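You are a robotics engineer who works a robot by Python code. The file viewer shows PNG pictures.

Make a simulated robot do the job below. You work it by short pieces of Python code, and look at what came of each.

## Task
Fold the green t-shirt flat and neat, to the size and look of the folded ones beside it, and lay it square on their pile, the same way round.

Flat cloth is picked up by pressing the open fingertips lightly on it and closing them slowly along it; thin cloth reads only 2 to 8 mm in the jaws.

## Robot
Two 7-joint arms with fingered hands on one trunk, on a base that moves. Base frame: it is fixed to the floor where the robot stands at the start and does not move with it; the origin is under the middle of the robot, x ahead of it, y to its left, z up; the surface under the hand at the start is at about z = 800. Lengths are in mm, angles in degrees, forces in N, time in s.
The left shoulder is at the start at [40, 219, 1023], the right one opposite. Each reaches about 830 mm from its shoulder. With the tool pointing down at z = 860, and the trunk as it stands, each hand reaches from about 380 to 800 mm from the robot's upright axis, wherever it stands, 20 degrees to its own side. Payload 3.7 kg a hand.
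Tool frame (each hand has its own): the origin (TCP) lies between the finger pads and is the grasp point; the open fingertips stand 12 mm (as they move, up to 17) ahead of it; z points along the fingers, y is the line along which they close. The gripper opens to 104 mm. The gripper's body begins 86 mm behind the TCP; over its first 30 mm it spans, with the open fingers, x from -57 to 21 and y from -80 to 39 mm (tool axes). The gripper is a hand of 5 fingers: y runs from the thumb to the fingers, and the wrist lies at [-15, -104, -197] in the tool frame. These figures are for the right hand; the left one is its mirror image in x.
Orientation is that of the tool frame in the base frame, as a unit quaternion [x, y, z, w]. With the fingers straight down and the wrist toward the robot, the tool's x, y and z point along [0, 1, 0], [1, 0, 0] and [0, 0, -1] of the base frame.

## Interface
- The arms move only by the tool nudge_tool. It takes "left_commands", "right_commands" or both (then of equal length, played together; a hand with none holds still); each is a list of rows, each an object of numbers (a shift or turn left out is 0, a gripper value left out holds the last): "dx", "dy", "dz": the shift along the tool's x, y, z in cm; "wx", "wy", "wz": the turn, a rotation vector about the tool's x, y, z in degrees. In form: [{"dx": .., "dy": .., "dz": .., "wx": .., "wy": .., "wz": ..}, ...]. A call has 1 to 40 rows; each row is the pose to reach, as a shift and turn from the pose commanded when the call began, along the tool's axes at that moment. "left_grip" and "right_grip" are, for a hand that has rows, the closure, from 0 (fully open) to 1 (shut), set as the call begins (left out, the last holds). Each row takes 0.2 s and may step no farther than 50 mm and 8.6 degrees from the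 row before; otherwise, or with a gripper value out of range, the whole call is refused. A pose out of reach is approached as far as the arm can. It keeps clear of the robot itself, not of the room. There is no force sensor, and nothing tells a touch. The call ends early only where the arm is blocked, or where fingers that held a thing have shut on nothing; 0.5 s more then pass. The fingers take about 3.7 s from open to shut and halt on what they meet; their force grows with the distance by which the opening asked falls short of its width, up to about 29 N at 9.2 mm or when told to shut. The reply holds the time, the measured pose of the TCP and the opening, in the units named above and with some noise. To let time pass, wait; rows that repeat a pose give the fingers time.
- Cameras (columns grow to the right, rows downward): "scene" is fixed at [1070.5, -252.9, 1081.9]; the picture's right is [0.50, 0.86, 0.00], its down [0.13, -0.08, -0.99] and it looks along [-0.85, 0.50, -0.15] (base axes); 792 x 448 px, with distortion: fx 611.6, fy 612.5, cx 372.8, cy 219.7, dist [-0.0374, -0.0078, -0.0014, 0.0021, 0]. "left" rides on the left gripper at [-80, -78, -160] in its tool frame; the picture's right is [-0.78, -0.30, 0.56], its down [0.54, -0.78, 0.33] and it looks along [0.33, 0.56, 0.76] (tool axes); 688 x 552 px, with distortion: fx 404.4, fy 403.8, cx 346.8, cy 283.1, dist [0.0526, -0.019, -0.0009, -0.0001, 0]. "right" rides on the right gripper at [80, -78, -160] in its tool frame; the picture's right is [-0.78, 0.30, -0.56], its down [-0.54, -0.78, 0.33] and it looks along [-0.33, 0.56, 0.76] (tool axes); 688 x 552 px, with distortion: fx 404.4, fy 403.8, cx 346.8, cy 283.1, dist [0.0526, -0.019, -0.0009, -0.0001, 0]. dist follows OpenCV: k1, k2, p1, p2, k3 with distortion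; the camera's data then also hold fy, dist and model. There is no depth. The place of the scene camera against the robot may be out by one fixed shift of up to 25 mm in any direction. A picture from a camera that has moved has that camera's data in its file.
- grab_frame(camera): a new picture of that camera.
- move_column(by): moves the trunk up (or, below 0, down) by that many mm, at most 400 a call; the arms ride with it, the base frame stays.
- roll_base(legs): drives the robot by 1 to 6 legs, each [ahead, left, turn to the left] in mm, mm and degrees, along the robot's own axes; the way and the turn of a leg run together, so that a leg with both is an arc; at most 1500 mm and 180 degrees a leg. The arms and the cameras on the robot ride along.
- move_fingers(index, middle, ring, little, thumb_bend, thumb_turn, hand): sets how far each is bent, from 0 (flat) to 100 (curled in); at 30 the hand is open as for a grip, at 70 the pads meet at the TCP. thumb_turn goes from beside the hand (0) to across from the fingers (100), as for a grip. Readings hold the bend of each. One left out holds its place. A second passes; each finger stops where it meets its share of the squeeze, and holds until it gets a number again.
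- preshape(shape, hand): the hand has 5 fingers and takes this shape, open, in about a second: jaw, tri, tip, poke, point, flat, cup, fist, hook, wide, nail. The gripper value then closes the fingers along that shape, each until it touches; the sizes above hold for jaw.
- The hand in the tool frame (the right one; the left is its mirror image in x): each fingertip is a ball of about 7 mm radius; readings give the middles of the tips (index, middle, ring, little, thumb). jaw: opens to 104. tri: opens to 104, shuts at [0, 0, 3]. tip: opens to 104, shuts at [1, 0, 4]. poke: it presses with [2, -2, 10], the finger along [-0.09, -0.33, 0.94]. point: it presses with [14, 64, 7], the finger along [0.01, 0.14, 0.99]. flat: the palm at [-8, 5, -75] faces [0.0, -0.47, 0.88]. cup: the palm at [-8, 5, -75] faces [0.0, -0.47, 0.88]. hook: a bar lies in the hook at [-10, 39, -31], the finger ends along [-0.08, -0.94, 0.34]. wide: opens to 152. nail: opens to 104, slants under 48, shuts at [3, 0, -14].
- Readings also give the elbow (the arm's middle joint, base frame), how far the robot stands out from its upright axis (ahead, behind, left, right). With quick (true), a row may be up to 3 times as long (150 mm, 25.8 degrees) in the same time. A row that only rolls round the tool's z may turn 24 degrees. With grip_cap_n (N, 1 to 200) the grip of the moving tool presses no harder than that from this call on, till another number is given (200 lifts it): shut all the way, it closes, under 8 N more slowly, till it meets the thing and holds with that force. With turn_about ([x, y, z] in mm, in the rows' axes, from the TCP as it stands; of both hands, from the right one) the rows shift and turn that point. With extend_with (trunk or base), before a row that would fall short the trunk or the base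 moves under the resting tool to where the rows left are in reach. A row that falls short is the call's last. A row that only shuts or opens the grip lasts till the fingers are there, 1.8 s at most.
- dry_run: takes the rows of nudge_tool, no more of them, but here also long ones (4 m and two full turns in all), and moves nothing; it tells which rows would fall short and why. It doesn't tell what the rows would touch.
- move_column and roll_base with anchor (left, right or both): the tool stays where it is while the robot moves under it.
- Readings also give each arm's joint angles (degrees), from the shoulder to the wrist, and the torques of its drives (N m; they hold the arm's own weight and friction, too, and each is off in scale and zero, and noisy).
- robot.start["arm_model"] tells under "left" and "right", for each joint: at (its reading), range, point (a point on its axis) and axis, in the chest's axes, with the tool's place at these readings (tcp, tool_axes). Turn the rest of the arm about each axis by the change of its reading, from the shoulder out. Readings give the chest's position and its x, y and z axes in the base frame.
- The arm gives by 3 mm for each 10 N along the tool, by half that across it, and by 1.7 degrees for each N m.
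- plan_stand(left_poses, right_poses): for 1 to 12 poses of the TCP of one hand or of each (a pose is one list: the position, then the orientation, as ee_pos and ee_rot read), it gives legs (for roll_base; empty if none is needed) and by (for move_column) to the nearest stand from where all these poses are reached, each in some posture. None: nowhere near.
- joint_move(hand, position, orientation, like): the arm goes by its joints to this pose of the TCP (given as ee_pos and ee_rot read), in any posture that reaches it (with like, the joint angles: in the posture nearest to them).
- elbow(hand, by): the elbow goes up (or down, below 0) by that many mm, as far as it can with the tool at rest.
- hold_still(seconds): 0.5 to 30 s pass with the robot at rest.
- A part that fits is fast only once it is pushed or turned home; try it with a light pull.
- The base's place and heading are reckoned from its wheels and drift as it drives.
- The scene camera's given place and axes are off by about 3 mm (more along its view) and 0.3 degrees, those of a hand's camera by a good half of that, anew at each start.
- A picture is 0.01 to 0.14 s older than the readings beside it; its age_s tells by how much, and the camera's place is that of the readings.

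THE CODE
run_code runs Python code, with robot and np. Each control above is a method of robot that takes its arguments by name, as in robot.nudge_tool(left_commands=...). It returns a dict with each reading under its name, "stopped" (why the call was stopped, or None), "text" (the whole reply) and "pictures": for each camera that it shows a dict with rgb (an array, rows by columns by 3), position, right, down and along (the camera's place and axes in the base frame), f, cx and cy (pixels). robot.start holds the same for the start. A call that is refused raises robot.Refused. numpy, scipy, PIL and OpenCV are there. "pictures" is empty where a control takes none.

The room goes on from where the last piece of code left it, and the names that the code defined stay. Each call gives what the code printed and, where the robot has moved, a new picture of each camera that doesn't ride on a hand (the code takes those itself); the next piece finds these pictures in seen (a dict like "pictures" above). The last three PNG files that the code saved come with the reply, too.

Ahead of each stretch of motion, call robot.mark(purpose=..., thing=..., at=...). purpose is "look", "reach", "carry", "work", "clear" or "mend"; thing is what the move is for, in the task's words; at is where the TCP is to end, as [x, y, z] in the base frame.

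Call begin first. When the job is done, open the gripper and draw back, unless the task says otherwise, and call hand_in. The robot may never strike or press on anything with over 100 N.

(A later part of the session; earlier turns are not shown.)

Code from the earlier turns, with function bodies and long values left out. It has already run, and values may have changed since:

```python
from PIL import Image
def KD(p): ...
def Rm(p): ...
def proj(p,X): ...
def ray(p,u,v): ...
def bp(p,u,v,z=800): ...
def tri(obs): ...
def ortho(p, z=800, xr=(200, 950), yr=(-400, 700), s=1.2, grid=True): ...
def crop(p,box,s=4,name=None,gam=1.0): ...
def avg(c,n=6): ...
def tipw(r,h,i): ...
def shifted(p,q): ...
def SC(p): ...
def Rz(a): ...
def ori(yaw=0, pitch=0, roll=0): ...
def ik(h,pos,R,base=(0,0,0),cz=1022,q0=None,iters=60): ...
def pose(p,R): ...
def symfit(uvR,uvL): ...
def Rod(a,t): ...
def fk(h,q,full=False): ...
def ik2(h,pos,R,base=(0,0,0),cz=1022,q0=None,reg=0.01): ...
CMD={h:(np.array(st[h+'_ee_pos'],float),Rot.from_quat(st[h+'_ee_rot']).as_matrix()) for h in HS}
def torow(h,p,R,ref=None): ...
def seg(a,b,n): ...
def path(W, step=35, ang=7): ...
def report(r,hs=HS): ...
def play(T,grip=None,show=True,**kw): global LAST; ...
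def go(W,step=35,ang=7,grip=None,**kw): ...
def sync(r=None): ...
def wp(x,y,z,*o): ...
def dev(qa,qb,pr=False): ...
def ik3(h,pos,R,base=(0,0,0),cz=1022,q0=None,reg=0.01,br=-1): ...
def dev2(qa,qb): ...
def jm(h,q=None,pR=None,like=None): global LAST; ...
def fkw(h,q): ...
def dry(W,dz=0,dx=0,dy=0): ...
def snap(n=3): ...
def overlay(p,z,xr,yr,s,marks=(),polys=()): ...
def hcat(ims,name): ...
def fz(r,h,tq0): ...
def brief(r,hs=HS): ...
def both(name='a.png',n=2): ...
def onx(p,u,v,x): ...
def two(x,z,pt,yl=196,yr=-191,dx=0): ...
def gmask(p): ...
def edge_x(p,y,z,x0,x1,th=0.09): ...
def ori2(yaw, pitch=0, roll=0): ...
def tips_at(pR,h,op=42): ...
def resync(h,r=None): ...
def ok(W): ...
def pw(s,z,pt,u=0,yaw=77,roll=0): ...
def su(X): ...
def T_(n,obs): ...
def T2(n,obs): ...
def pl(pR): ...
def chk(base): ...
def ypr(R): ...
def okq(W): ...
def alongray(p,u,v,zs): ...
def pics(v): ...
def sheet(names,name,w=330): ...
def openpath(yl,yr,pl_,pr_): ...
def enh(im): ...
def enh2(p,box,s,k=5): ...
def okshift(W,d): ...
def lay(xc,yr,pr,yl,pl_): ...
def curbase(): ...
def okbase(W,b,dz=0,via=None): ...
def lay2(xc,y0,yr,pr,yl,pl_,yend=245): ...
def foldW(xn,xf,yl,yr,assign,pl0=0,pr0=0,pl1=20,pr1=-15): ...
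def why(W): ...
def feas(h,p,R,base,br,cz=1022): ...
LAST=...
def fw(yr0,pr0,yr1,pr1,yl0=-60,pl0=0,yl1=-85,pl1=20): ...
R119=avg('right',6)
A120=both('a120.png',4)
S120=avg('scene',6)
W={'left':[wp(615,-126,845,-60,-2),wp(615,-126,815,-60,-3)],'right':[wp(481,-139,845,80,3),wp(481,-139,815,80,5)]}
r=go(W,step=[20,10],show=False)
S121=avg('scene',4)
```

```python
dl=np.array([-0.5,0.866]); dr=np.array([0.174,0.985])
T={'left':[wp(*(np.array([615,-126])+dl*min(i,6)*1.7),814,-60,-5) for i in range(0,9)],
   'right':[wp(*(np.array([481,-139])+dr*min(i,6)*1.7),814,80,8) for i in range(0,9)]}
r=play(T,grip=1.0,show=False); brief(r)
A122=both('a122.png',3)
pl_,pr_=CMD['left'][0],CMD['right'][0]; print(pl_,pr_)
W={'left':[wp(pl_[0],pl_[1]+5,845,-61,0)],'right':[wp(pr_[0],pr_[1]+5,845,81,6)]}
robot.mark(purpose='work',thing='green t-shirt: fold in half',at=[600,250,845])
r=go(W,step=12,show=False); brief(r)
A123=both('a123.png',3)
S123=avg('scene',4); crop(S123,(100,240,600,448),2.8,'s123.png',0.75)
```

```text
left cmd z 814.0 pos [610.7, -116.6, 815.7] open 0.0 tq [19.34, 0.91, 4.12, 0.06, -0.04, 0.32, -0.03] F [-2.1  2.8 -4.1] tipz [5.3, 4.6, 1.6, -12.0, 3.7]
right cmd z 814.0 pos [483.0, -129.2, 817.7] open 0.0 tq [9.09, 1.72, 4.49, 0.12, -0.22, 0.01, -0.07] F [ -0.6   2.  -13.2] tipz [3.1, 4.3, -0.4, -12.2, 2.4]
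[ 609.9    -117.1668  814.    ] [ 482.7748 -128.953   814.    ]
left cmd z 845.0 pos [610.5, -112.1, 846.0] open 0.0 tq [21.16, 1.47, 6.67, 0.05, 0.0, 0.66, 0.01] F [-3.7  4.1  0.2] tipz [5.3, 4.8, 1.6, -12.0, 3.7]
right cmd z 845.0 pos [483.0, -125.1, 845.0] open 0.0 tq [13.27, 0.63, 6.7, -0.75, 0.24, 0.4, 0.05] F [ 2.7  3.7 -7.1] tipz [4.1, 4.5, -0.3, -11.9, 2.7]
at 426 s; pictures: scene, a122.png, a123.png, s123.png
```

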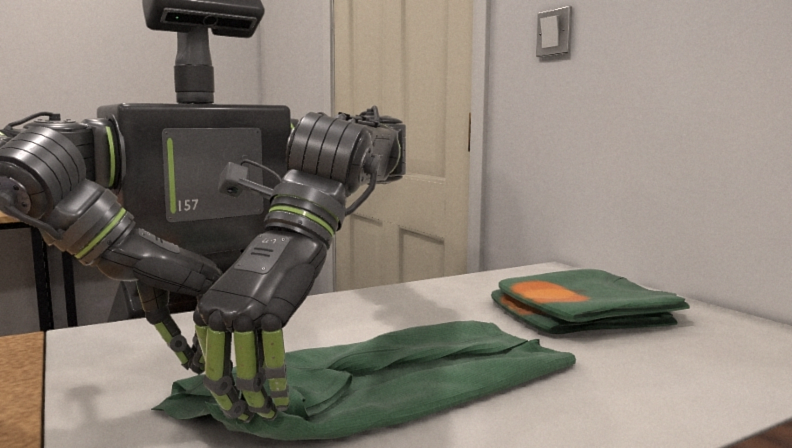

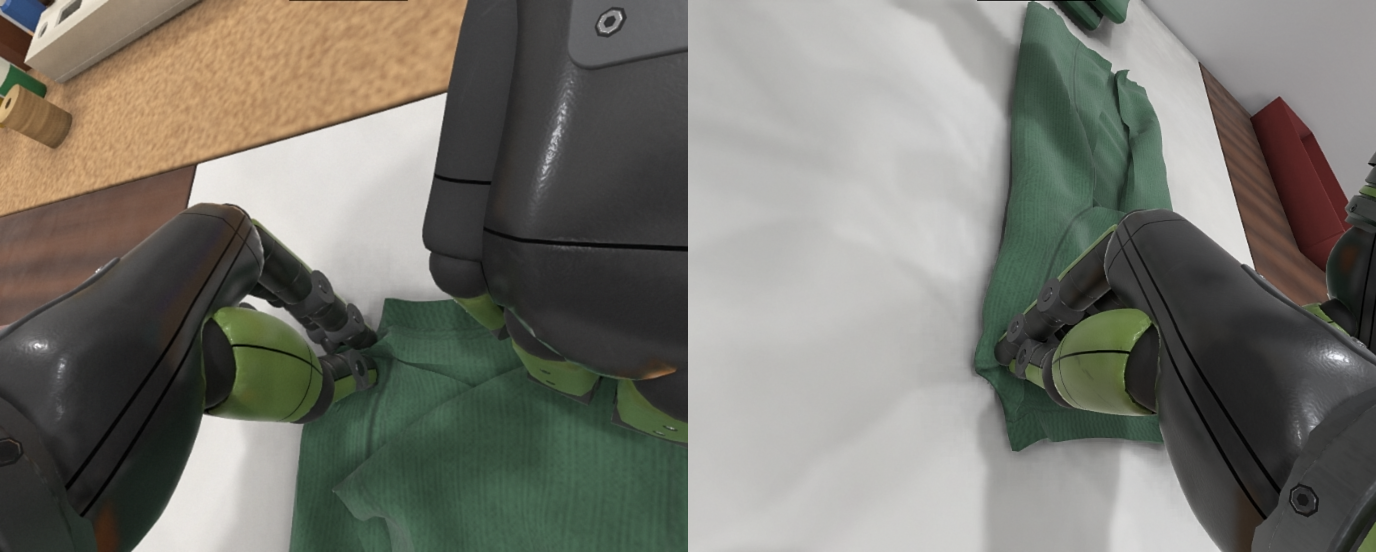

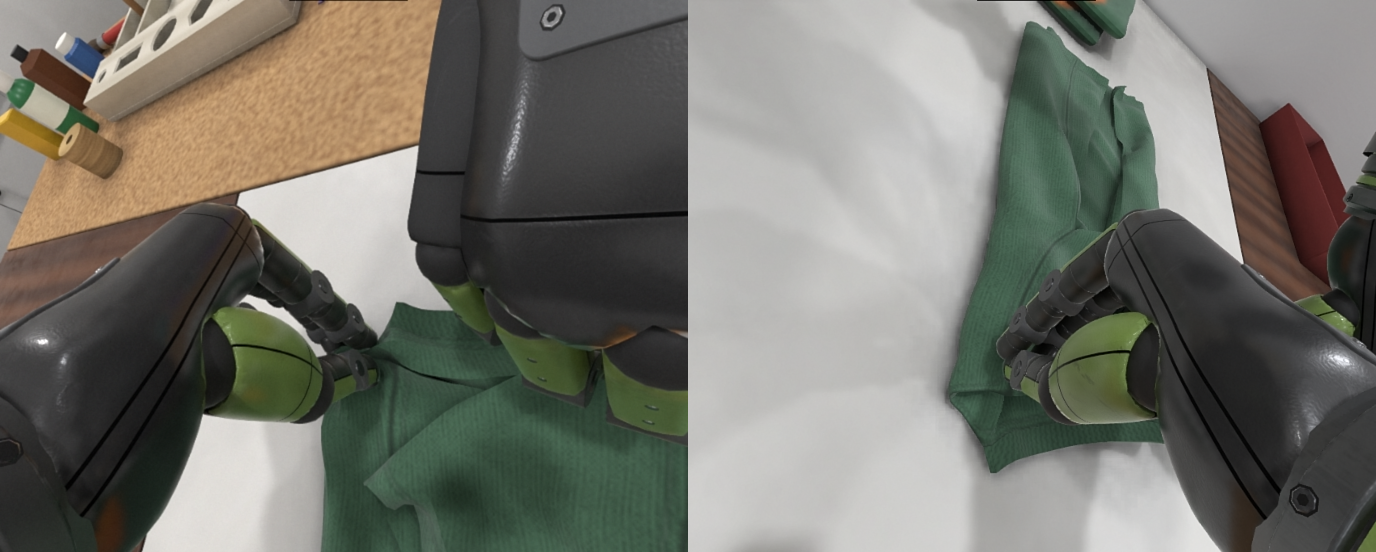

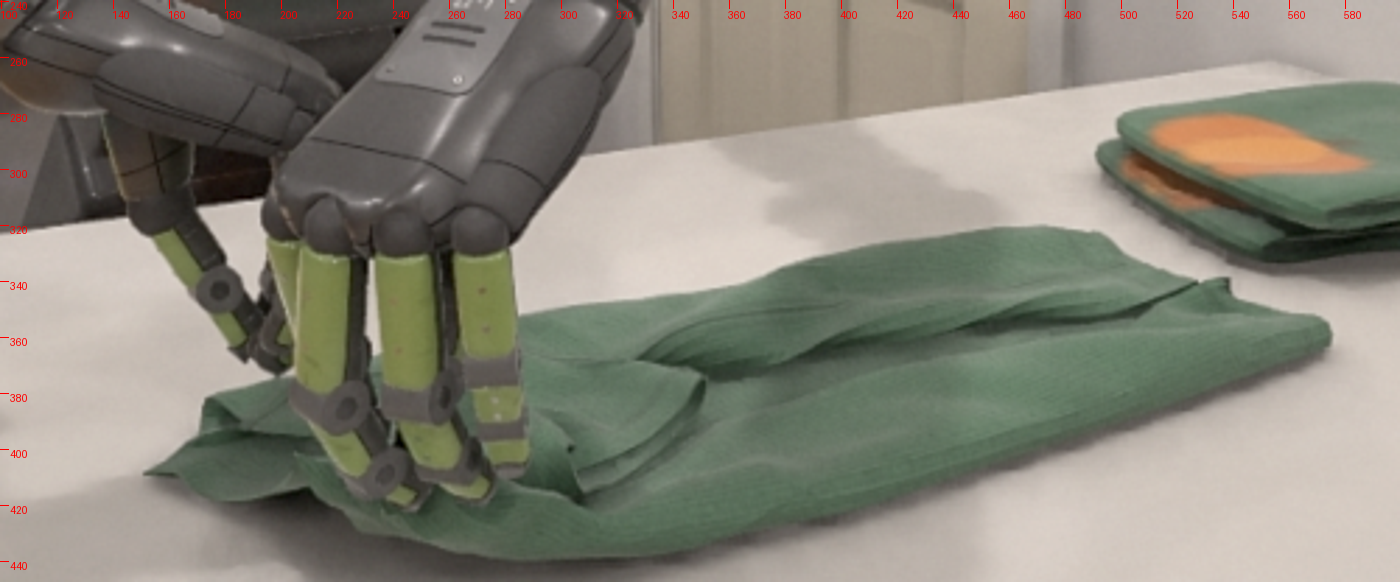

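```python
R123=avg('right',6); C123=SC(S123)
hcat([crop(R123,(240,300,420,490),4,None,0.6),overlay(R123,810,(440,560),(-190,-70),6)],'c123.png')
print(tri([(R123,950-688,398),(C123,172,385)]))
print(tri([(R123,993-688,471),(C123,151,408)]))
print(LAST['right_fingertips'])
```

```text
(array([ 464.55767894, -140.86484494,  808.09740924]), [array([ 0.6, -1.4]), array([-0.6,  0.3])])
(array([ 497.33664848, -167.50779686,  803.95619421]), [array([ 0.2, -0.5]), array([-0.3,  0.1])])
[[6.4, 3.9, 4.1], [-11.1, 2.3, 4.5], [-26.7, 2.2, -0.3], [-43.1, 5.0, -11.9], [-0.7, -2.5, 2.7]]
at 426 s; pictures: c123.png
```

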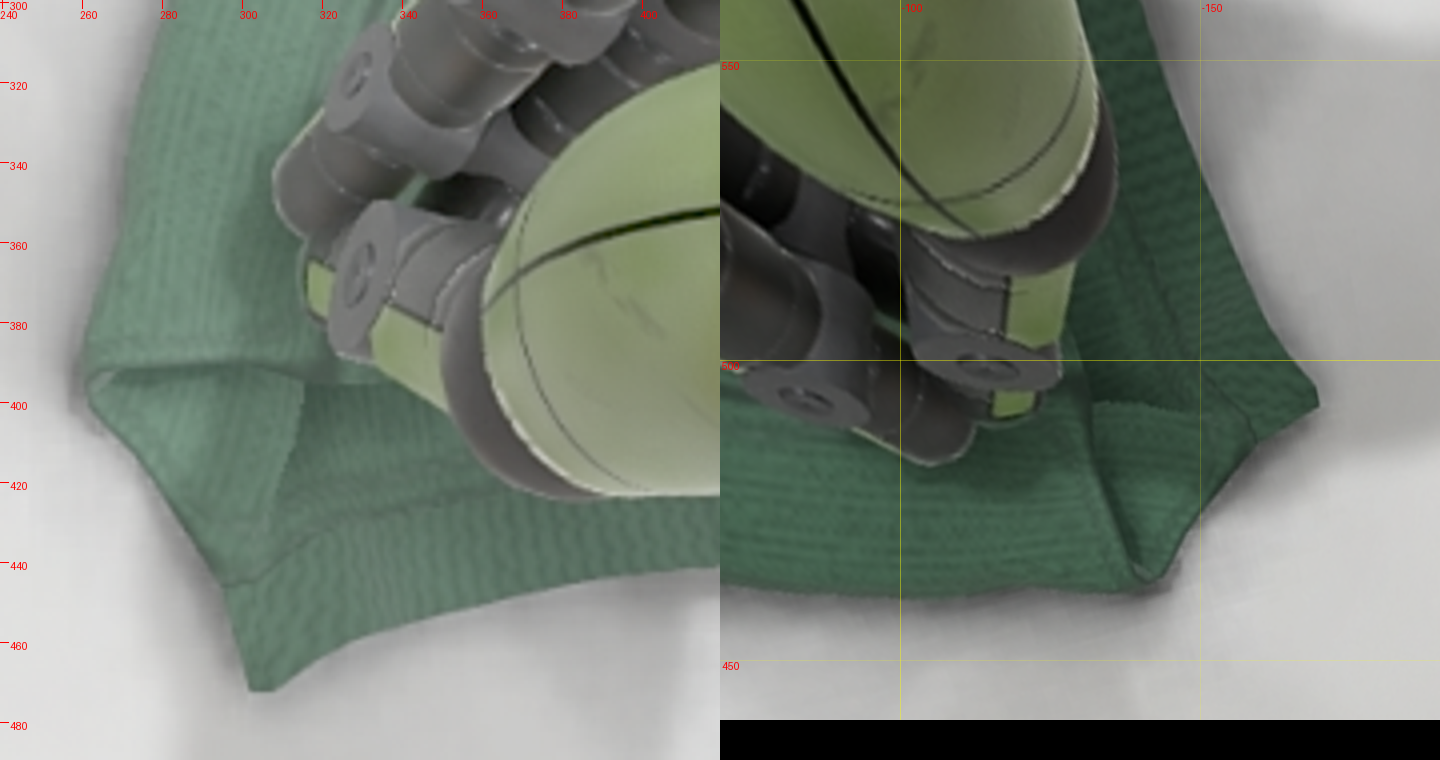

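```python
robot.mark(purpose='mend',thing='green t-shirt: near shoulder',at=[474,-133,812])
T={'right':[wp(482,-127,846,79,7),wp(480,-129,846,77,8),wp(478,-131,845,75,9),wp(476,-133,843,73,10),wp(474,-134,840,72,11),wp(474,-134,834,72,11),wp(474,-134,826,72,11),wp(474,-134,819,72,11),wp(474,-134,813,72,11)]}
print(ok(T))
r=play(T,grip=0.62,show=False); brief(r,['right'])
R124=avg('right',4); S124=avg('scene',4)
hcat([crop(R124,(240,280,440,490),3.4,None,0.6),crop(S124,(100,320,260,440),5,None,0.7)],'c124.png')
```

```text
True
right cmd z 813.0 pos [473.6, -134.9, 820.0] open 39.0 tq [5.64, 0.02, 1.88, -0.46, -0.44, -0.21, -0.1] F [  3.3   6.1 -22.6] tipz [4.2, 3.9, 0.0, -11.9, 2.6]
at 428 s; pictures: scene, c124.png
```

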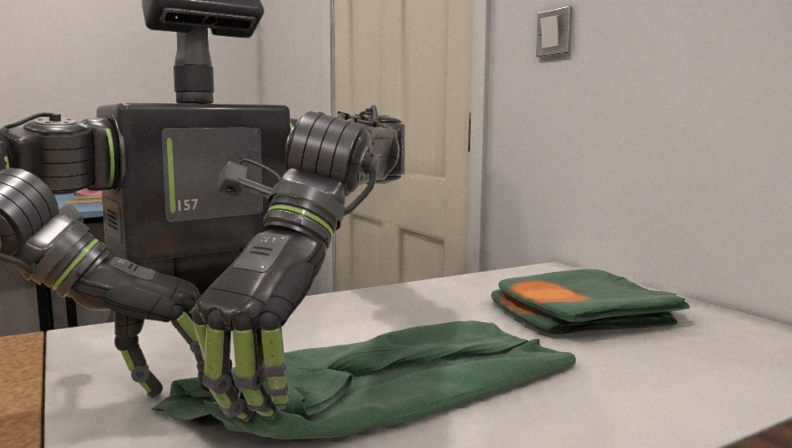

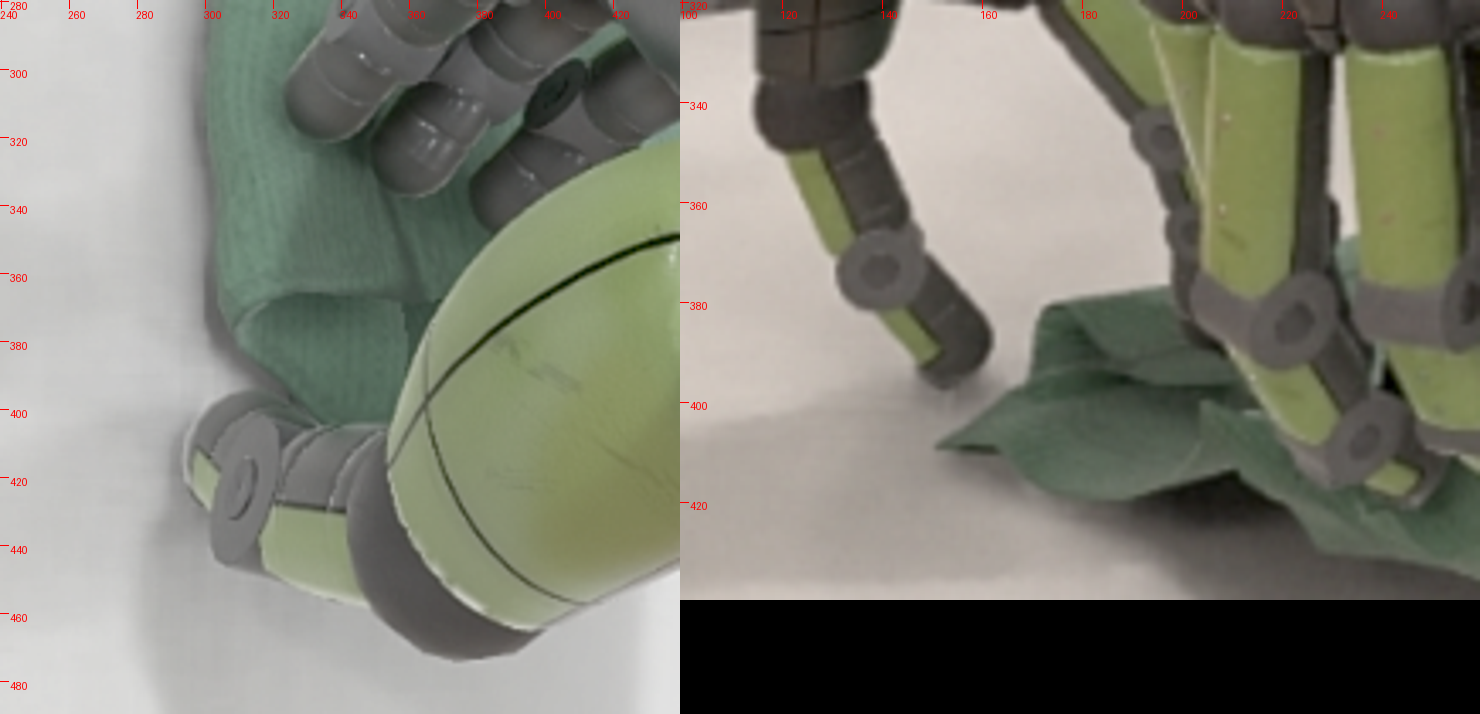

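```python
dr=np.array([np.cos(np.radians(72)),np.sin(np.radians(72))])
r=play({'right':[wp(474,-133,814,72,8),wp(474,-133,814,72,6)]},show=False); brief(r,['right'])
T={'right':[wp(*(np.array([474,-133])+dr*min(i,7)*1.1),813.5,72,6) for i in range(1,10)]}
r=play(T,grip=1.0,show=False); brief(r,['right'])
R125=avg('right',3)
p=CMD['right'][0]; print(p)
r=go({'right':[wp(p[0],p[1]+3,843,74,5)]},step=12,show=False); brief(r,['right'])
R126=avg('right',3); S126=avg('scene',4)
hcat([crop(R125,(240,280,440,490),2.4,None,0.6),crop(R126,(240,280,440,490),2.4,None,0.6),crop(S126,(120,320,260,440),3.6,None,0.7)],'c126.png')
```

```text
right cmd z 814.0 pos [475.4, -133.1, 818.0] open 38.2 tq [9.0, 2.0, 3.6, 0.25, -0.24, -0.15, -0.02] F [ -1.    1.5 -14.2] tipz [4.0, 4.0, 0.0, -11.9, 2.7]
right cmd z 813.5 pos [476.9, -125.4, 817.6] open 0.0 tq [8.44, 1.77, 3.86, -0.11, -0.06, -0.47, -0.03] F [ -0.5   1.9 -14.9] tipz [4.4, 3.2, -0.2, -11.3, 3.9]
[ 476.37943086 -125.67686482  813.5       ]
right cmd z 843.0 pos [476.3, -123.7, 843.0] open 0.0 tq [12.35, 0.59, 7.16, -0.51, 0.26, 0.43, -0.01] F [ 2.9  4.5 -7.8] tipz [3.7, 3.8, -0.2, -11.3, 3.0]
at 432 s; pictures: scene, c126.png
```

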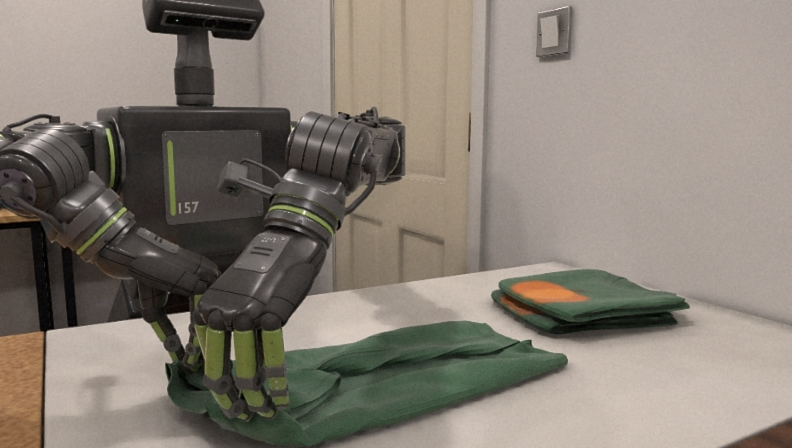

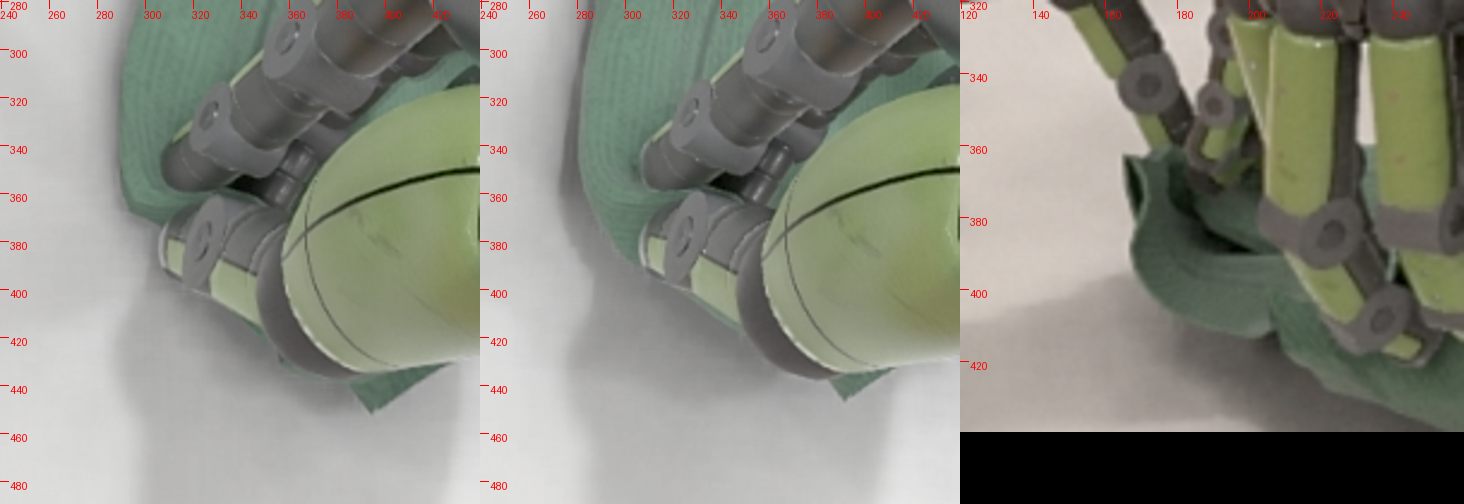

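```python
m=lambda a,b,t:a+(b-a)*t
def FW(y,z,t):
    return wp(610-10*t,y+5,z,m(-61,-84,t),m(0,18,min(1,t*1.3))), wp(476-9*t,y-5*(1-2*t),z,m(74,90,t),m(5,-10,min(1,t*1.3)))
pts=[(-100,878,.08),(-62,903,.22),(-5,906,.42),(60,888,.62),(140,874,.82),(205,866,.95),(232,852,1)]
WL,WR=zip(*[FW(*p) for p in pts]); WL=list(WL); WR=list(WR)
print(ok({'left':WL,'right':WR}))
robot.mark(purpose='work',thing='green t-shirt: fold in half',at=[600,240,850])
r=go({'left':WL[:3],'right':WR[:3]},step=16,ang=5,show=False); brief(r)
A127=both('a127.png',3)
S127=avg('scene',4); crop(S127,(100,240,600,448),2.8,'s127.png',0.75)
```

```text
True
left cmd z 906.0 pos [605.8, 0.6, 906.5] open 0.0 tq [21.75, 0.62, 9.38, 0.27, 0.22, 0.62, -0.07] F [-5.6  2.6  2.4] tipz [5.3, 5.1, 1.6, -12.0, 3.7]
right cmd z 906.0 pos [472.3, -5.7, 906.5] open 0.0 tq [14.4, 0.17, 6.88, -1.11, 0.08, 0.52, 0.02] F [ 3.8  6.4 -6. ] tipz [3.7, 3.8, -0.2, -11.3, 3.0]
at 435 s; pictures: scene, a127.png, s127.png
```

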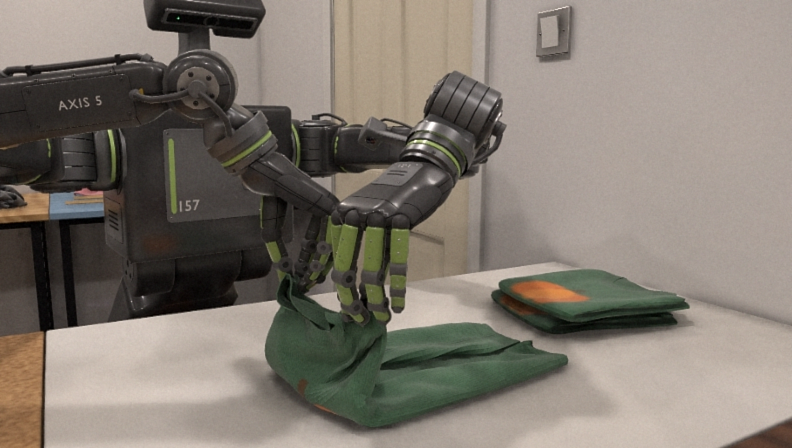

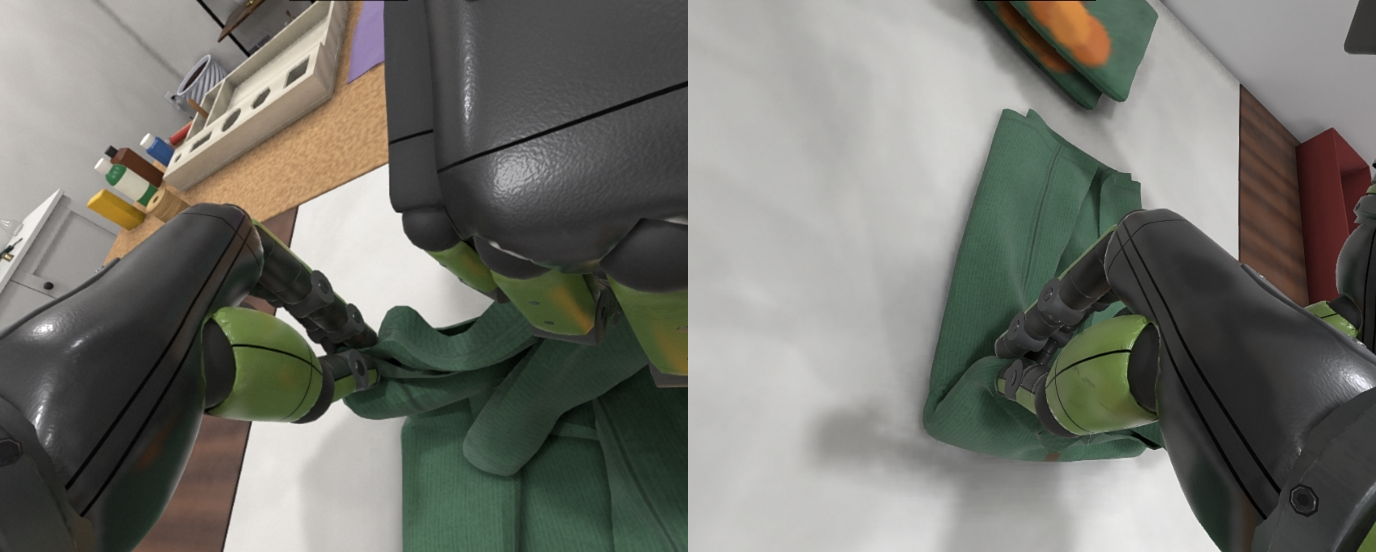

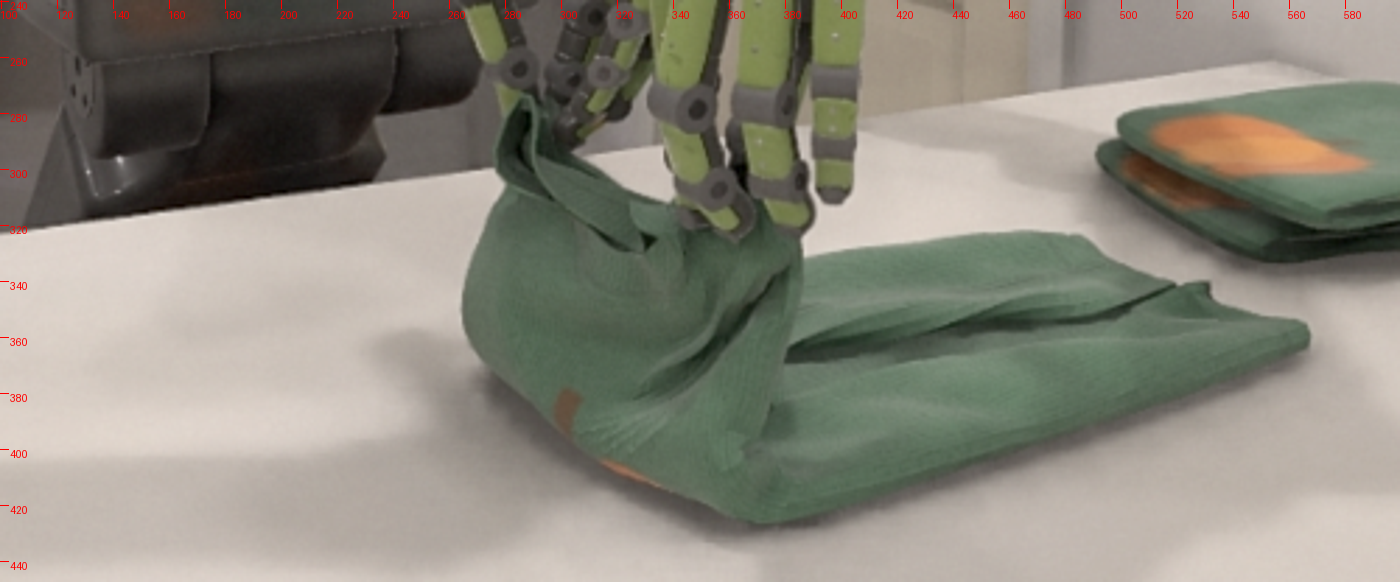

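```python
def FW(y,z,t):
    return wp(612-8*t,y+5,z,m(-61,-84,t),m(0,18,min(1,t*1.3))), wp(476-9*t,y-5*(1-2*t),z,m(74,90,t),m(5,-10,min(1,t*1.3)))
WL,WR=zip(*[FW(*p) for p in pts]); WL=list(WL); WR=list(WR)
r=go({'left':WL[3:5],'right':WR[3:5]},step=16,ang=5,show=False); brief(r)
A128=both('a128.png',3)
S128=avg('scene',4); crop(S128,(200,240,700,448),2.8,'s128.png',0.75)
```

```text
left cmd z 874.0 pos [606.0, 145.6, 873.9] open 0.0 tq [21.42, 1.03, 8.66, 1.4, 0.5, 0.44, -0.01] F [-8.2  1.9  2.7] tipz [5.3, 5.1, 1.6, -12.0, 3.7]
right cmd z 874.0 pos [468.4, 144.6, 873.8] open 0.0 tq [16.48, 1.15, 6.96, -1.1, 0.1, 0.37, -0.06] F [ 2.2  4.1 -3. ] tipz [3.7, 3.8, -0.2, -11.3, 3.7]
at 438 s; pictures: scene, a128.png, s128.png
```

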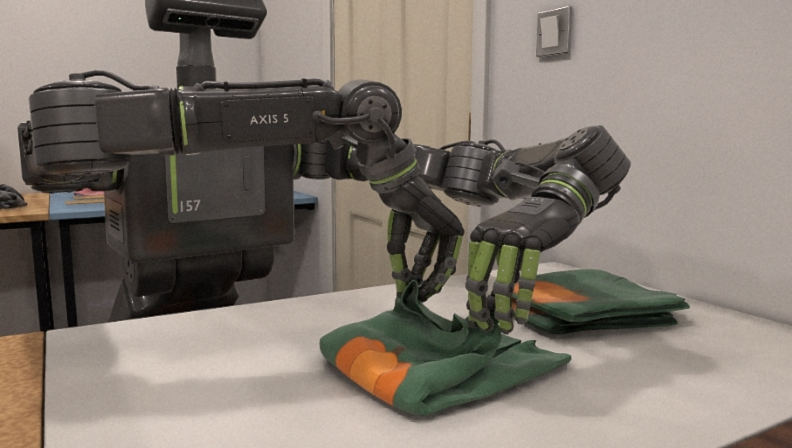

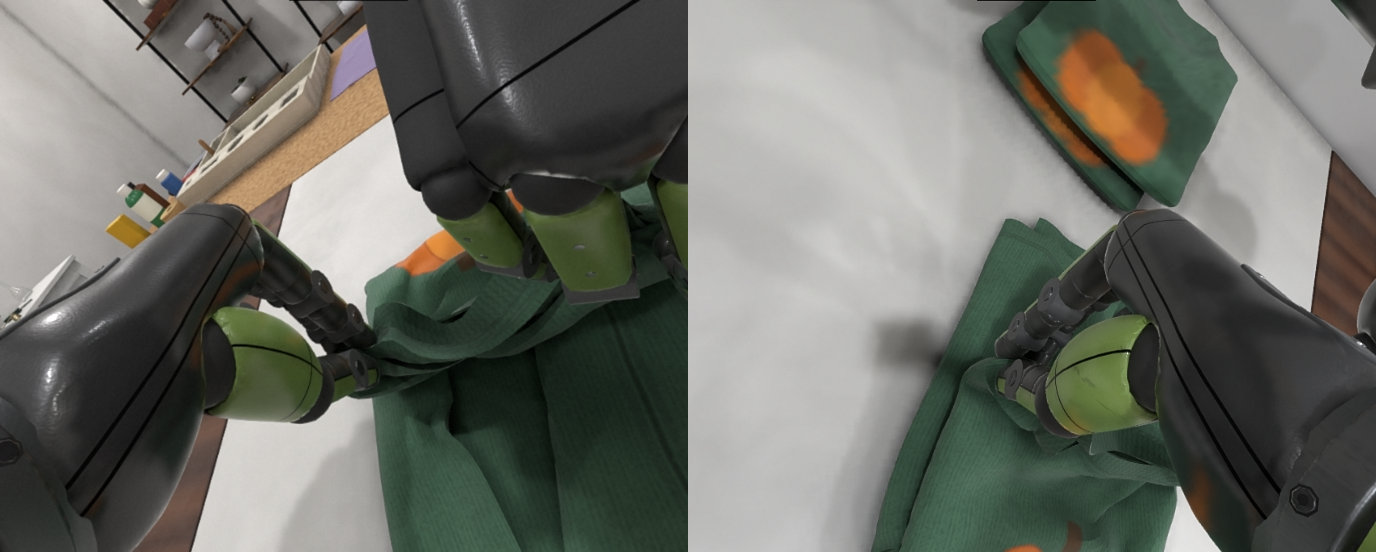

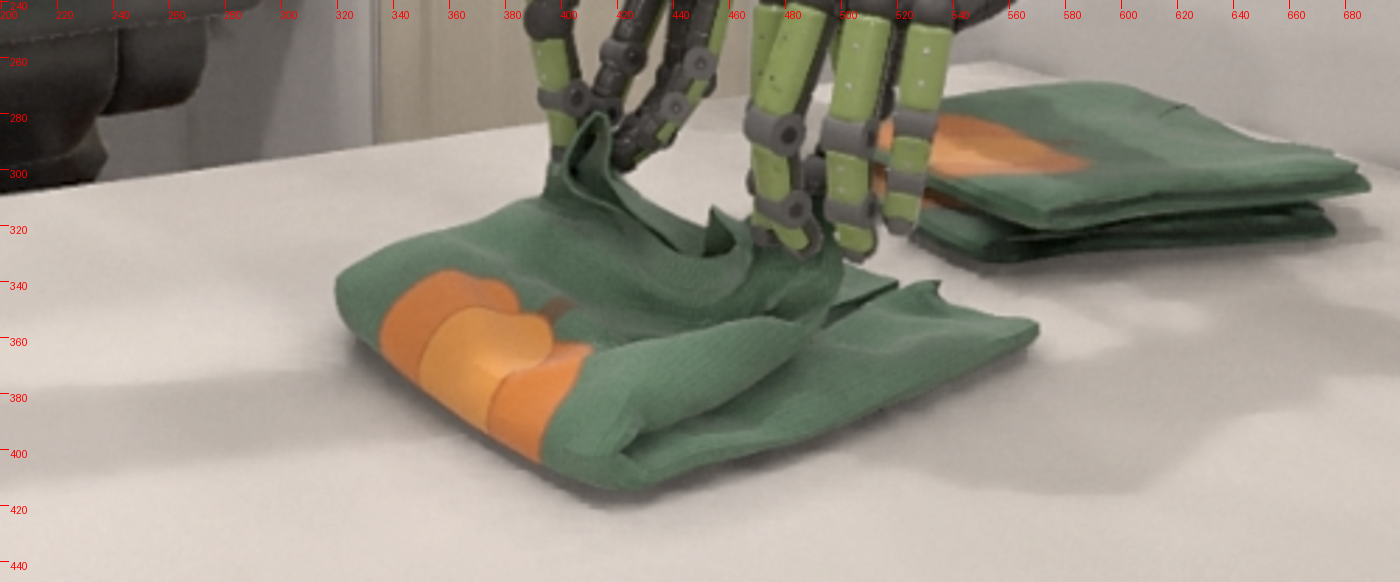

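```python
C128=SC(S128); R=A128['right']
print('near hem',bp(R,1006-688,219,808).round(0),bp(R,1040-688,218,806).round(0),'near edge',[bp(R,*uv,810).round(0).tolist() for uv in [(938-688,365),(878-688,520)]])
print('far hem',bp(C128,570,360,804).round(0),'far edge',[bp(C128,*uv,804).round(0).tolist() for uv in [(500,390),(420,414)]],'fold',[bp(C128,*uv,806).round(0).tolist() for uv in [(330,360),(392,404)]])
print('far edge L',[bp(A128['left'],*uv,812).round(0).tolist() for uv in [(367,290),(378,450),(390,548)]])
print('pile',[bp(R,*uv,z).round(0).tolist() for uv,z in [((1120-688,210),803),((985-688,50),803),((1018-688,50),830),((1175-688,205),830)]])
```

```text
near hem [447. 241. 808.] [470. 259. 806.] near edge [[448.0, 134.0, 810.0], [454.0, 54.0, 810.0]]
far hem [612. 273. 804.] far edge [[631.0, 151.0, 804.0], [632.0, 52.0, 804.0]] fold [[479.0, 32.0, 806.0], [605.0, 37.0, 806.0]]
far edge L [[644.0, 33.0, 812.0], [637.0, 161.0, 812.0], [632.0, 208.0, 812.0]]
pile [[534.0, 314.0, 803.0], [379.0, 355.0, 803.0], [398.0, 346.0, 830.0], [566.0, 329.0, 830.0]]
at 438 s; pictures: none, as the robot has not moved
```

```python
W={'left':[wp(609,195,866,-83,18),wp(609,228,852,-84,18)],'right':[wp(462,188,866,89,-10),wp(460,218,852,90,-10)]}
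print(ok(W))
r=go(W,step=14,ang=5,show=False); brief(r)
A129=both('a129.png',3)
S129=avg('scene',4); crop(S129,(280,240,700,448),3.2,'s129.png',0.75)
```

```text
True
left cmd z 852.0 pos [609.5, 227.9, 852.4] open 0.0 tq [21.73, 1.47, 6.62, 1.3, 0.67, 0.25, -0.09] F [-7.3  1.3  2.4] tipz [5.3, 5.1, 1.6, -12.0, 3.7]
right cmd z 852.0 pos [460.5, 218.1, 851.8] open 0.0 tq [16.23, 1.15, 6.3, -0.61, 0.16, 0.28, 0.0] F [ 1.4  3.7 -4.2] tipz [3.7, 3.8, -0.2, -11.3, 3.7]
at 441 s; pictures: scene, a129.png, s129.png
```

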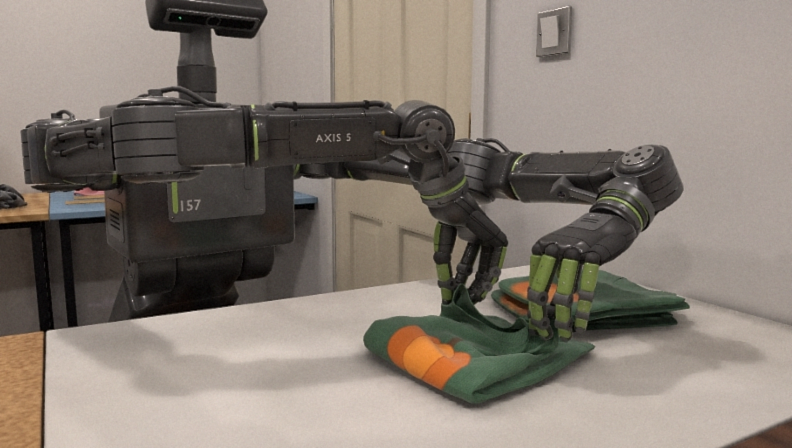

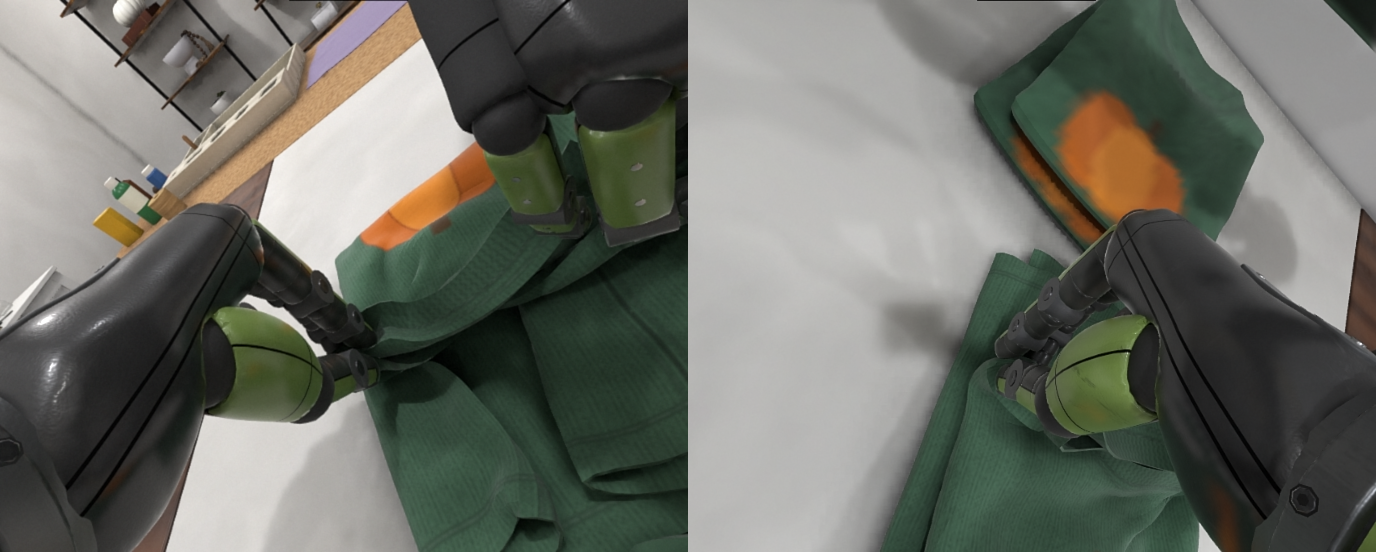

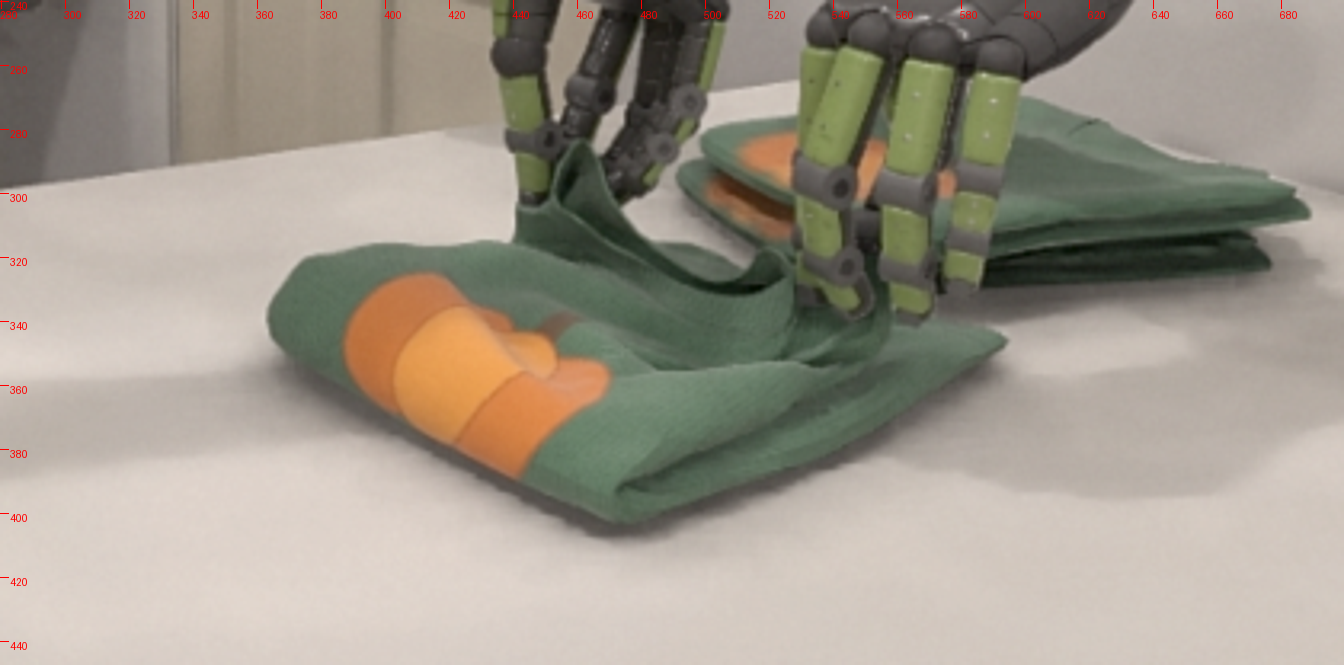

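```python
print(CMD['left'][0],ypr(CMD['left'][1]),CMD['right'][0],ypr(CMD['right'][1]))
A129=both('a129.png',4); S129=avg('scene',8)
C129=SC(S129); R=A129['right']; L=A129['left']
print('near hem',bp(R,997-688,254,808).round(0),bp(R,1035-688,250,806).round(0),'near edge',[bp(R,*uv,810).round(0).tolist() for uv in [(945-688,395),(885-688,545)]])
print('top near edge',[bp(R,*uv,828).round(0).tolist() for uv in [(972-688,375),(950-688,460),(928-688,548)]])
print('far hem',bp(C129,594,346,804).round(0),bp(C129,594,346,812).round(0),'far edge',[bp(C129,*uv,804).round(0).tolist() for uv in [(545,378),(476,403)]],'fold',[bp(C129,*uv,806).round(0).tolist() for uv in [(372,352),(440,389)]])
print('far edge L',[bp(L,*uv,812).round(0).tolist() for uv in [(337,262),(380,440),(418,548)]])
hcat([overlay(L,812,(420,680),(40,360),2.2),overlay(R,812,(380,640),(100,420),2.2)],'o129.png')
crop(S129,(340,260,640,420),4.5,'s129.png',0.7)
```

```text
[609. 228. 852.] [-84.  18.   0.] [460. 218. 852.] [ 90. -10.   0.]
near hem [434. 276. 808.] [456. 295. 806.] near edge [[446.0, 190.0, 810.0], [453.0, 123.0, 810.0]]
top near edge [[448.0, 203.0, 828.0], [457.0, 165.0, 828.0], [465.0, 131.0, 828.0]]
far hem [596. 332. 804.] [610. 315. 812.] far edge [[633.0, 212.0, 804.0], [641.0, 112.0, 804.0]] fold [[482.0, 86.0, 806.0], [602.0, 97.0, 806.0]]
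far edge L [[653.0, 89.0, 812.0], [626.0, 248.0, 812.0], [612.0, 296.0, 812.0]]
at 441 s; pictures: a129.png, o129.png, s129.png
```

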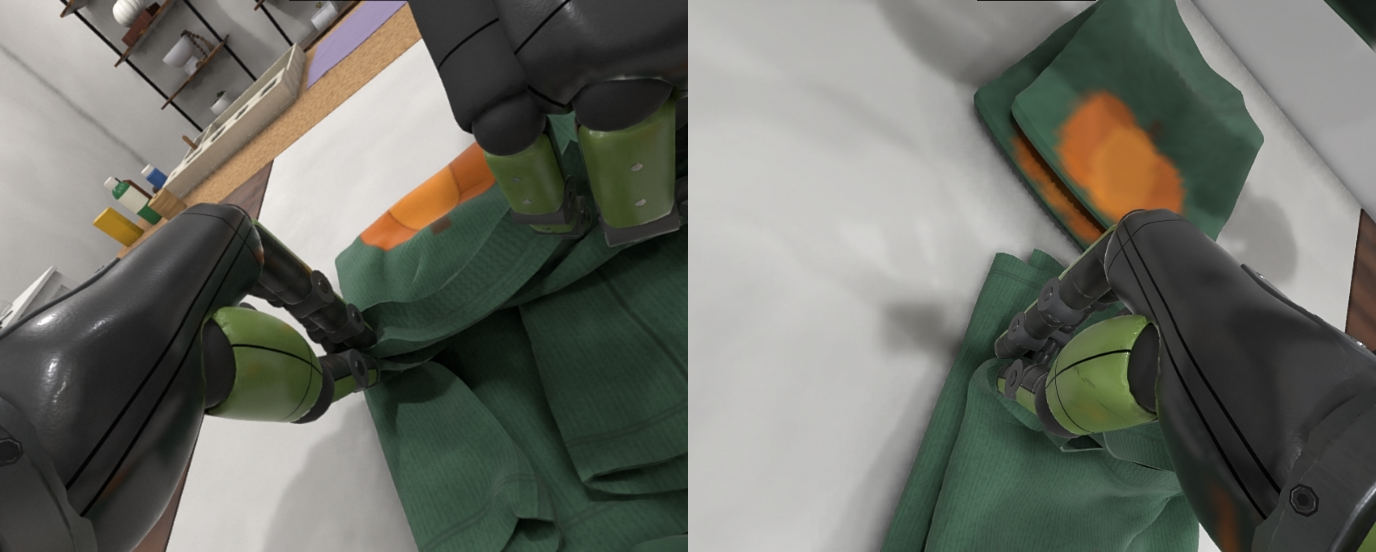

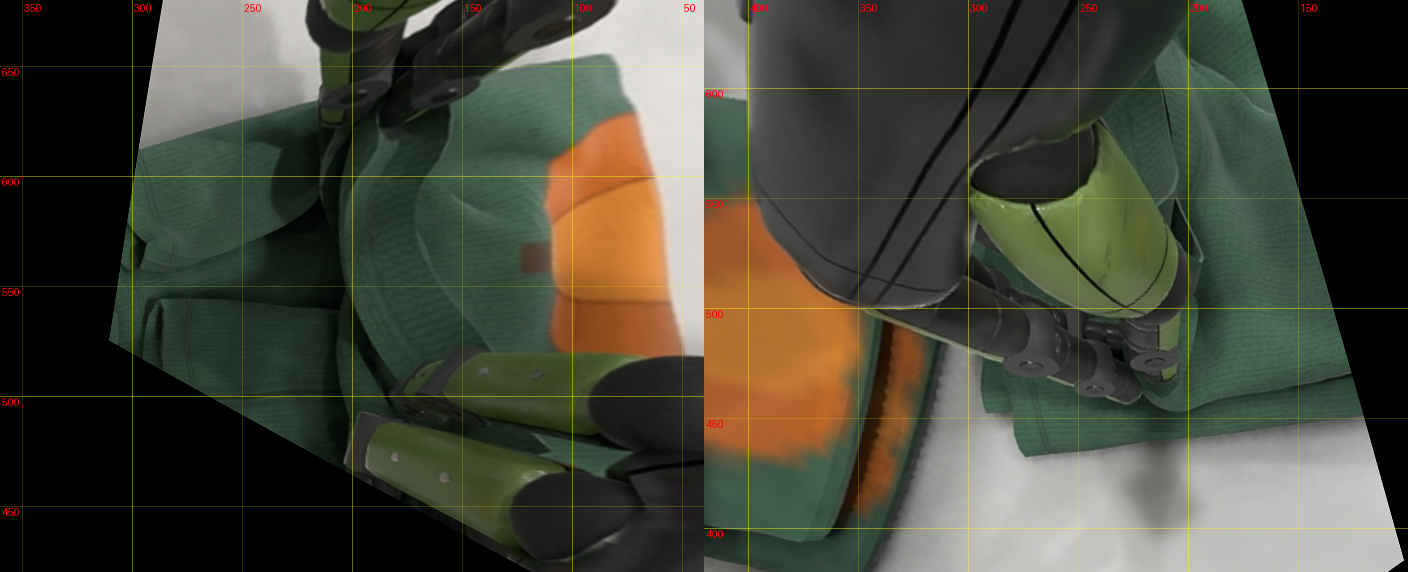

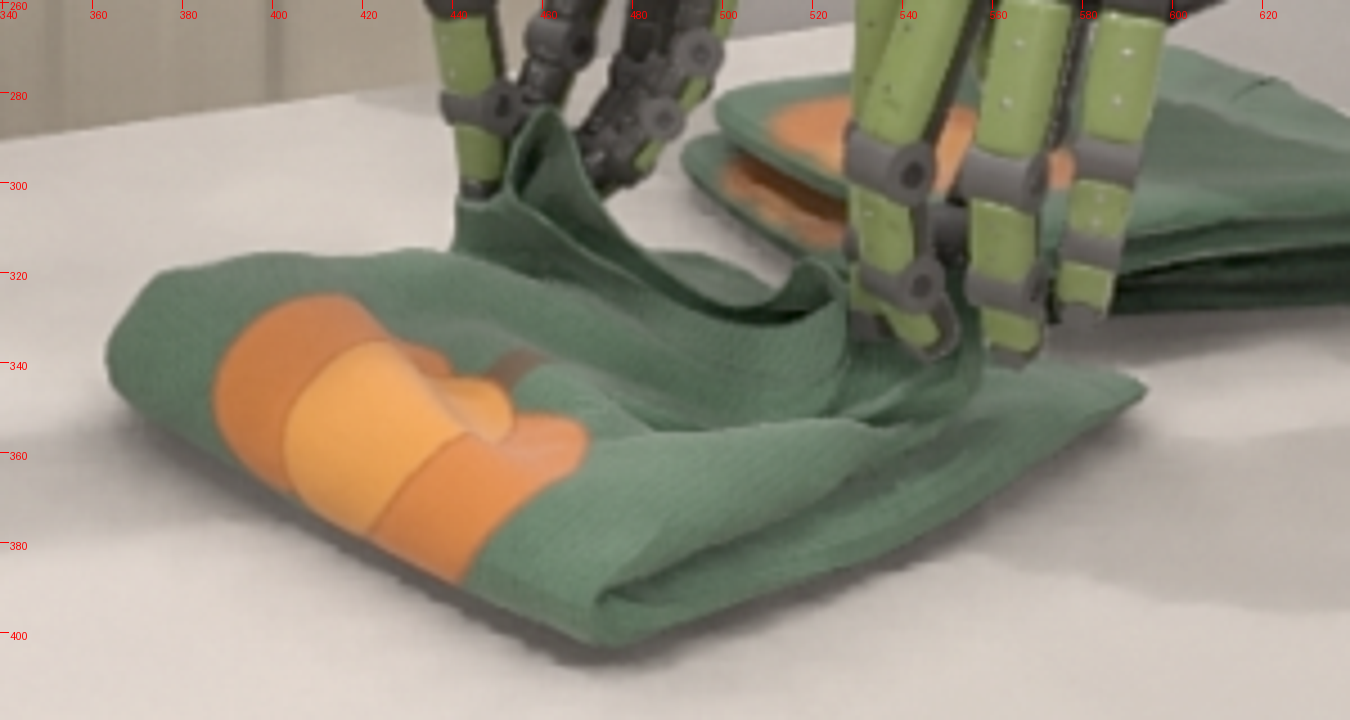

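```python
WL=[wp(605,224,900,-82,16),wp(600,234,948,-80,14)]
WR=[wp(457,210,900,90,-7),wp(452,215,948,90,-5)]
WL2=[wp(597,258,915,-79,14),wp(595,273,878,-78,15),wp(594,281,838,-78,15)]
WR2=[wp(449,239,915,90,-5),wp(447,254,878,90,-5),wp(446,262,838,90,-5)]
print(why({'left':WL+WL2,'right':WR+WR2}))
```

```text
OK
at 441 s; pictures: scene
```

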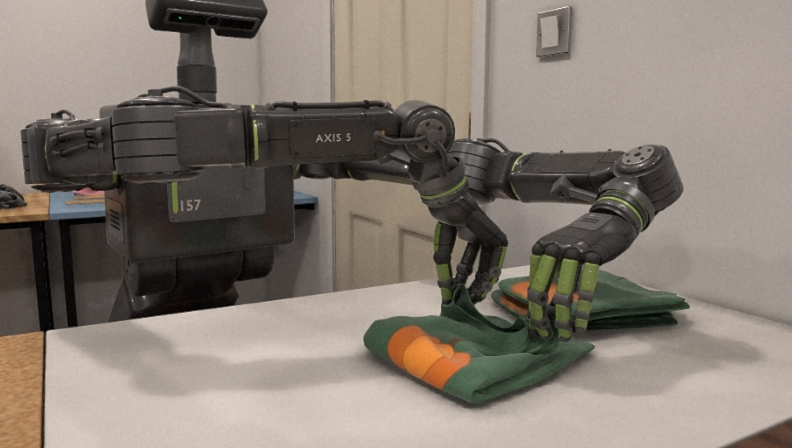

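```python
robot.mark(purpose='work',thing='green t-shirt: roll the fold on, so the shoulders reach the hem',at=[594,281,838])
W={'left':[wp(607,220,880,-83,17),wp(604,218,915,-81,15)],'right':[wp(459,207,880,90,-8),wp(456,202,915,90,-6)]}
r=go(W,step=14,ang=5,show=False); brief(r)
A130=both('a130.png',3)
S130=avg('scene',6); crop(S130,(340,220,640,420),4,'s130.png',0.7)
```

```text
left cmd z 915.0 pos [603.7, 217.7, 914.9] open 0.0 tq [22.6, 0.65, 7.99, 0.7, 0.62, 0.27, -0.07] F [-6.7  0.5  2.9] tipz [5.3, 5.1, 1.6, -12.0, 3.7]
right cmd z 915.0 pos [455.5, 201.5, 915.7] open 0.0 tq [16.94, 1.62, 6.88, -0.9, 0.15, 0.3, 0.06] F [ 1.6  2.7 -1.7] tipz [3.7, 3.8, -0.2, -11.3, 3.7]
at 443 s; pictures: scene, a130.png, s130.png
```

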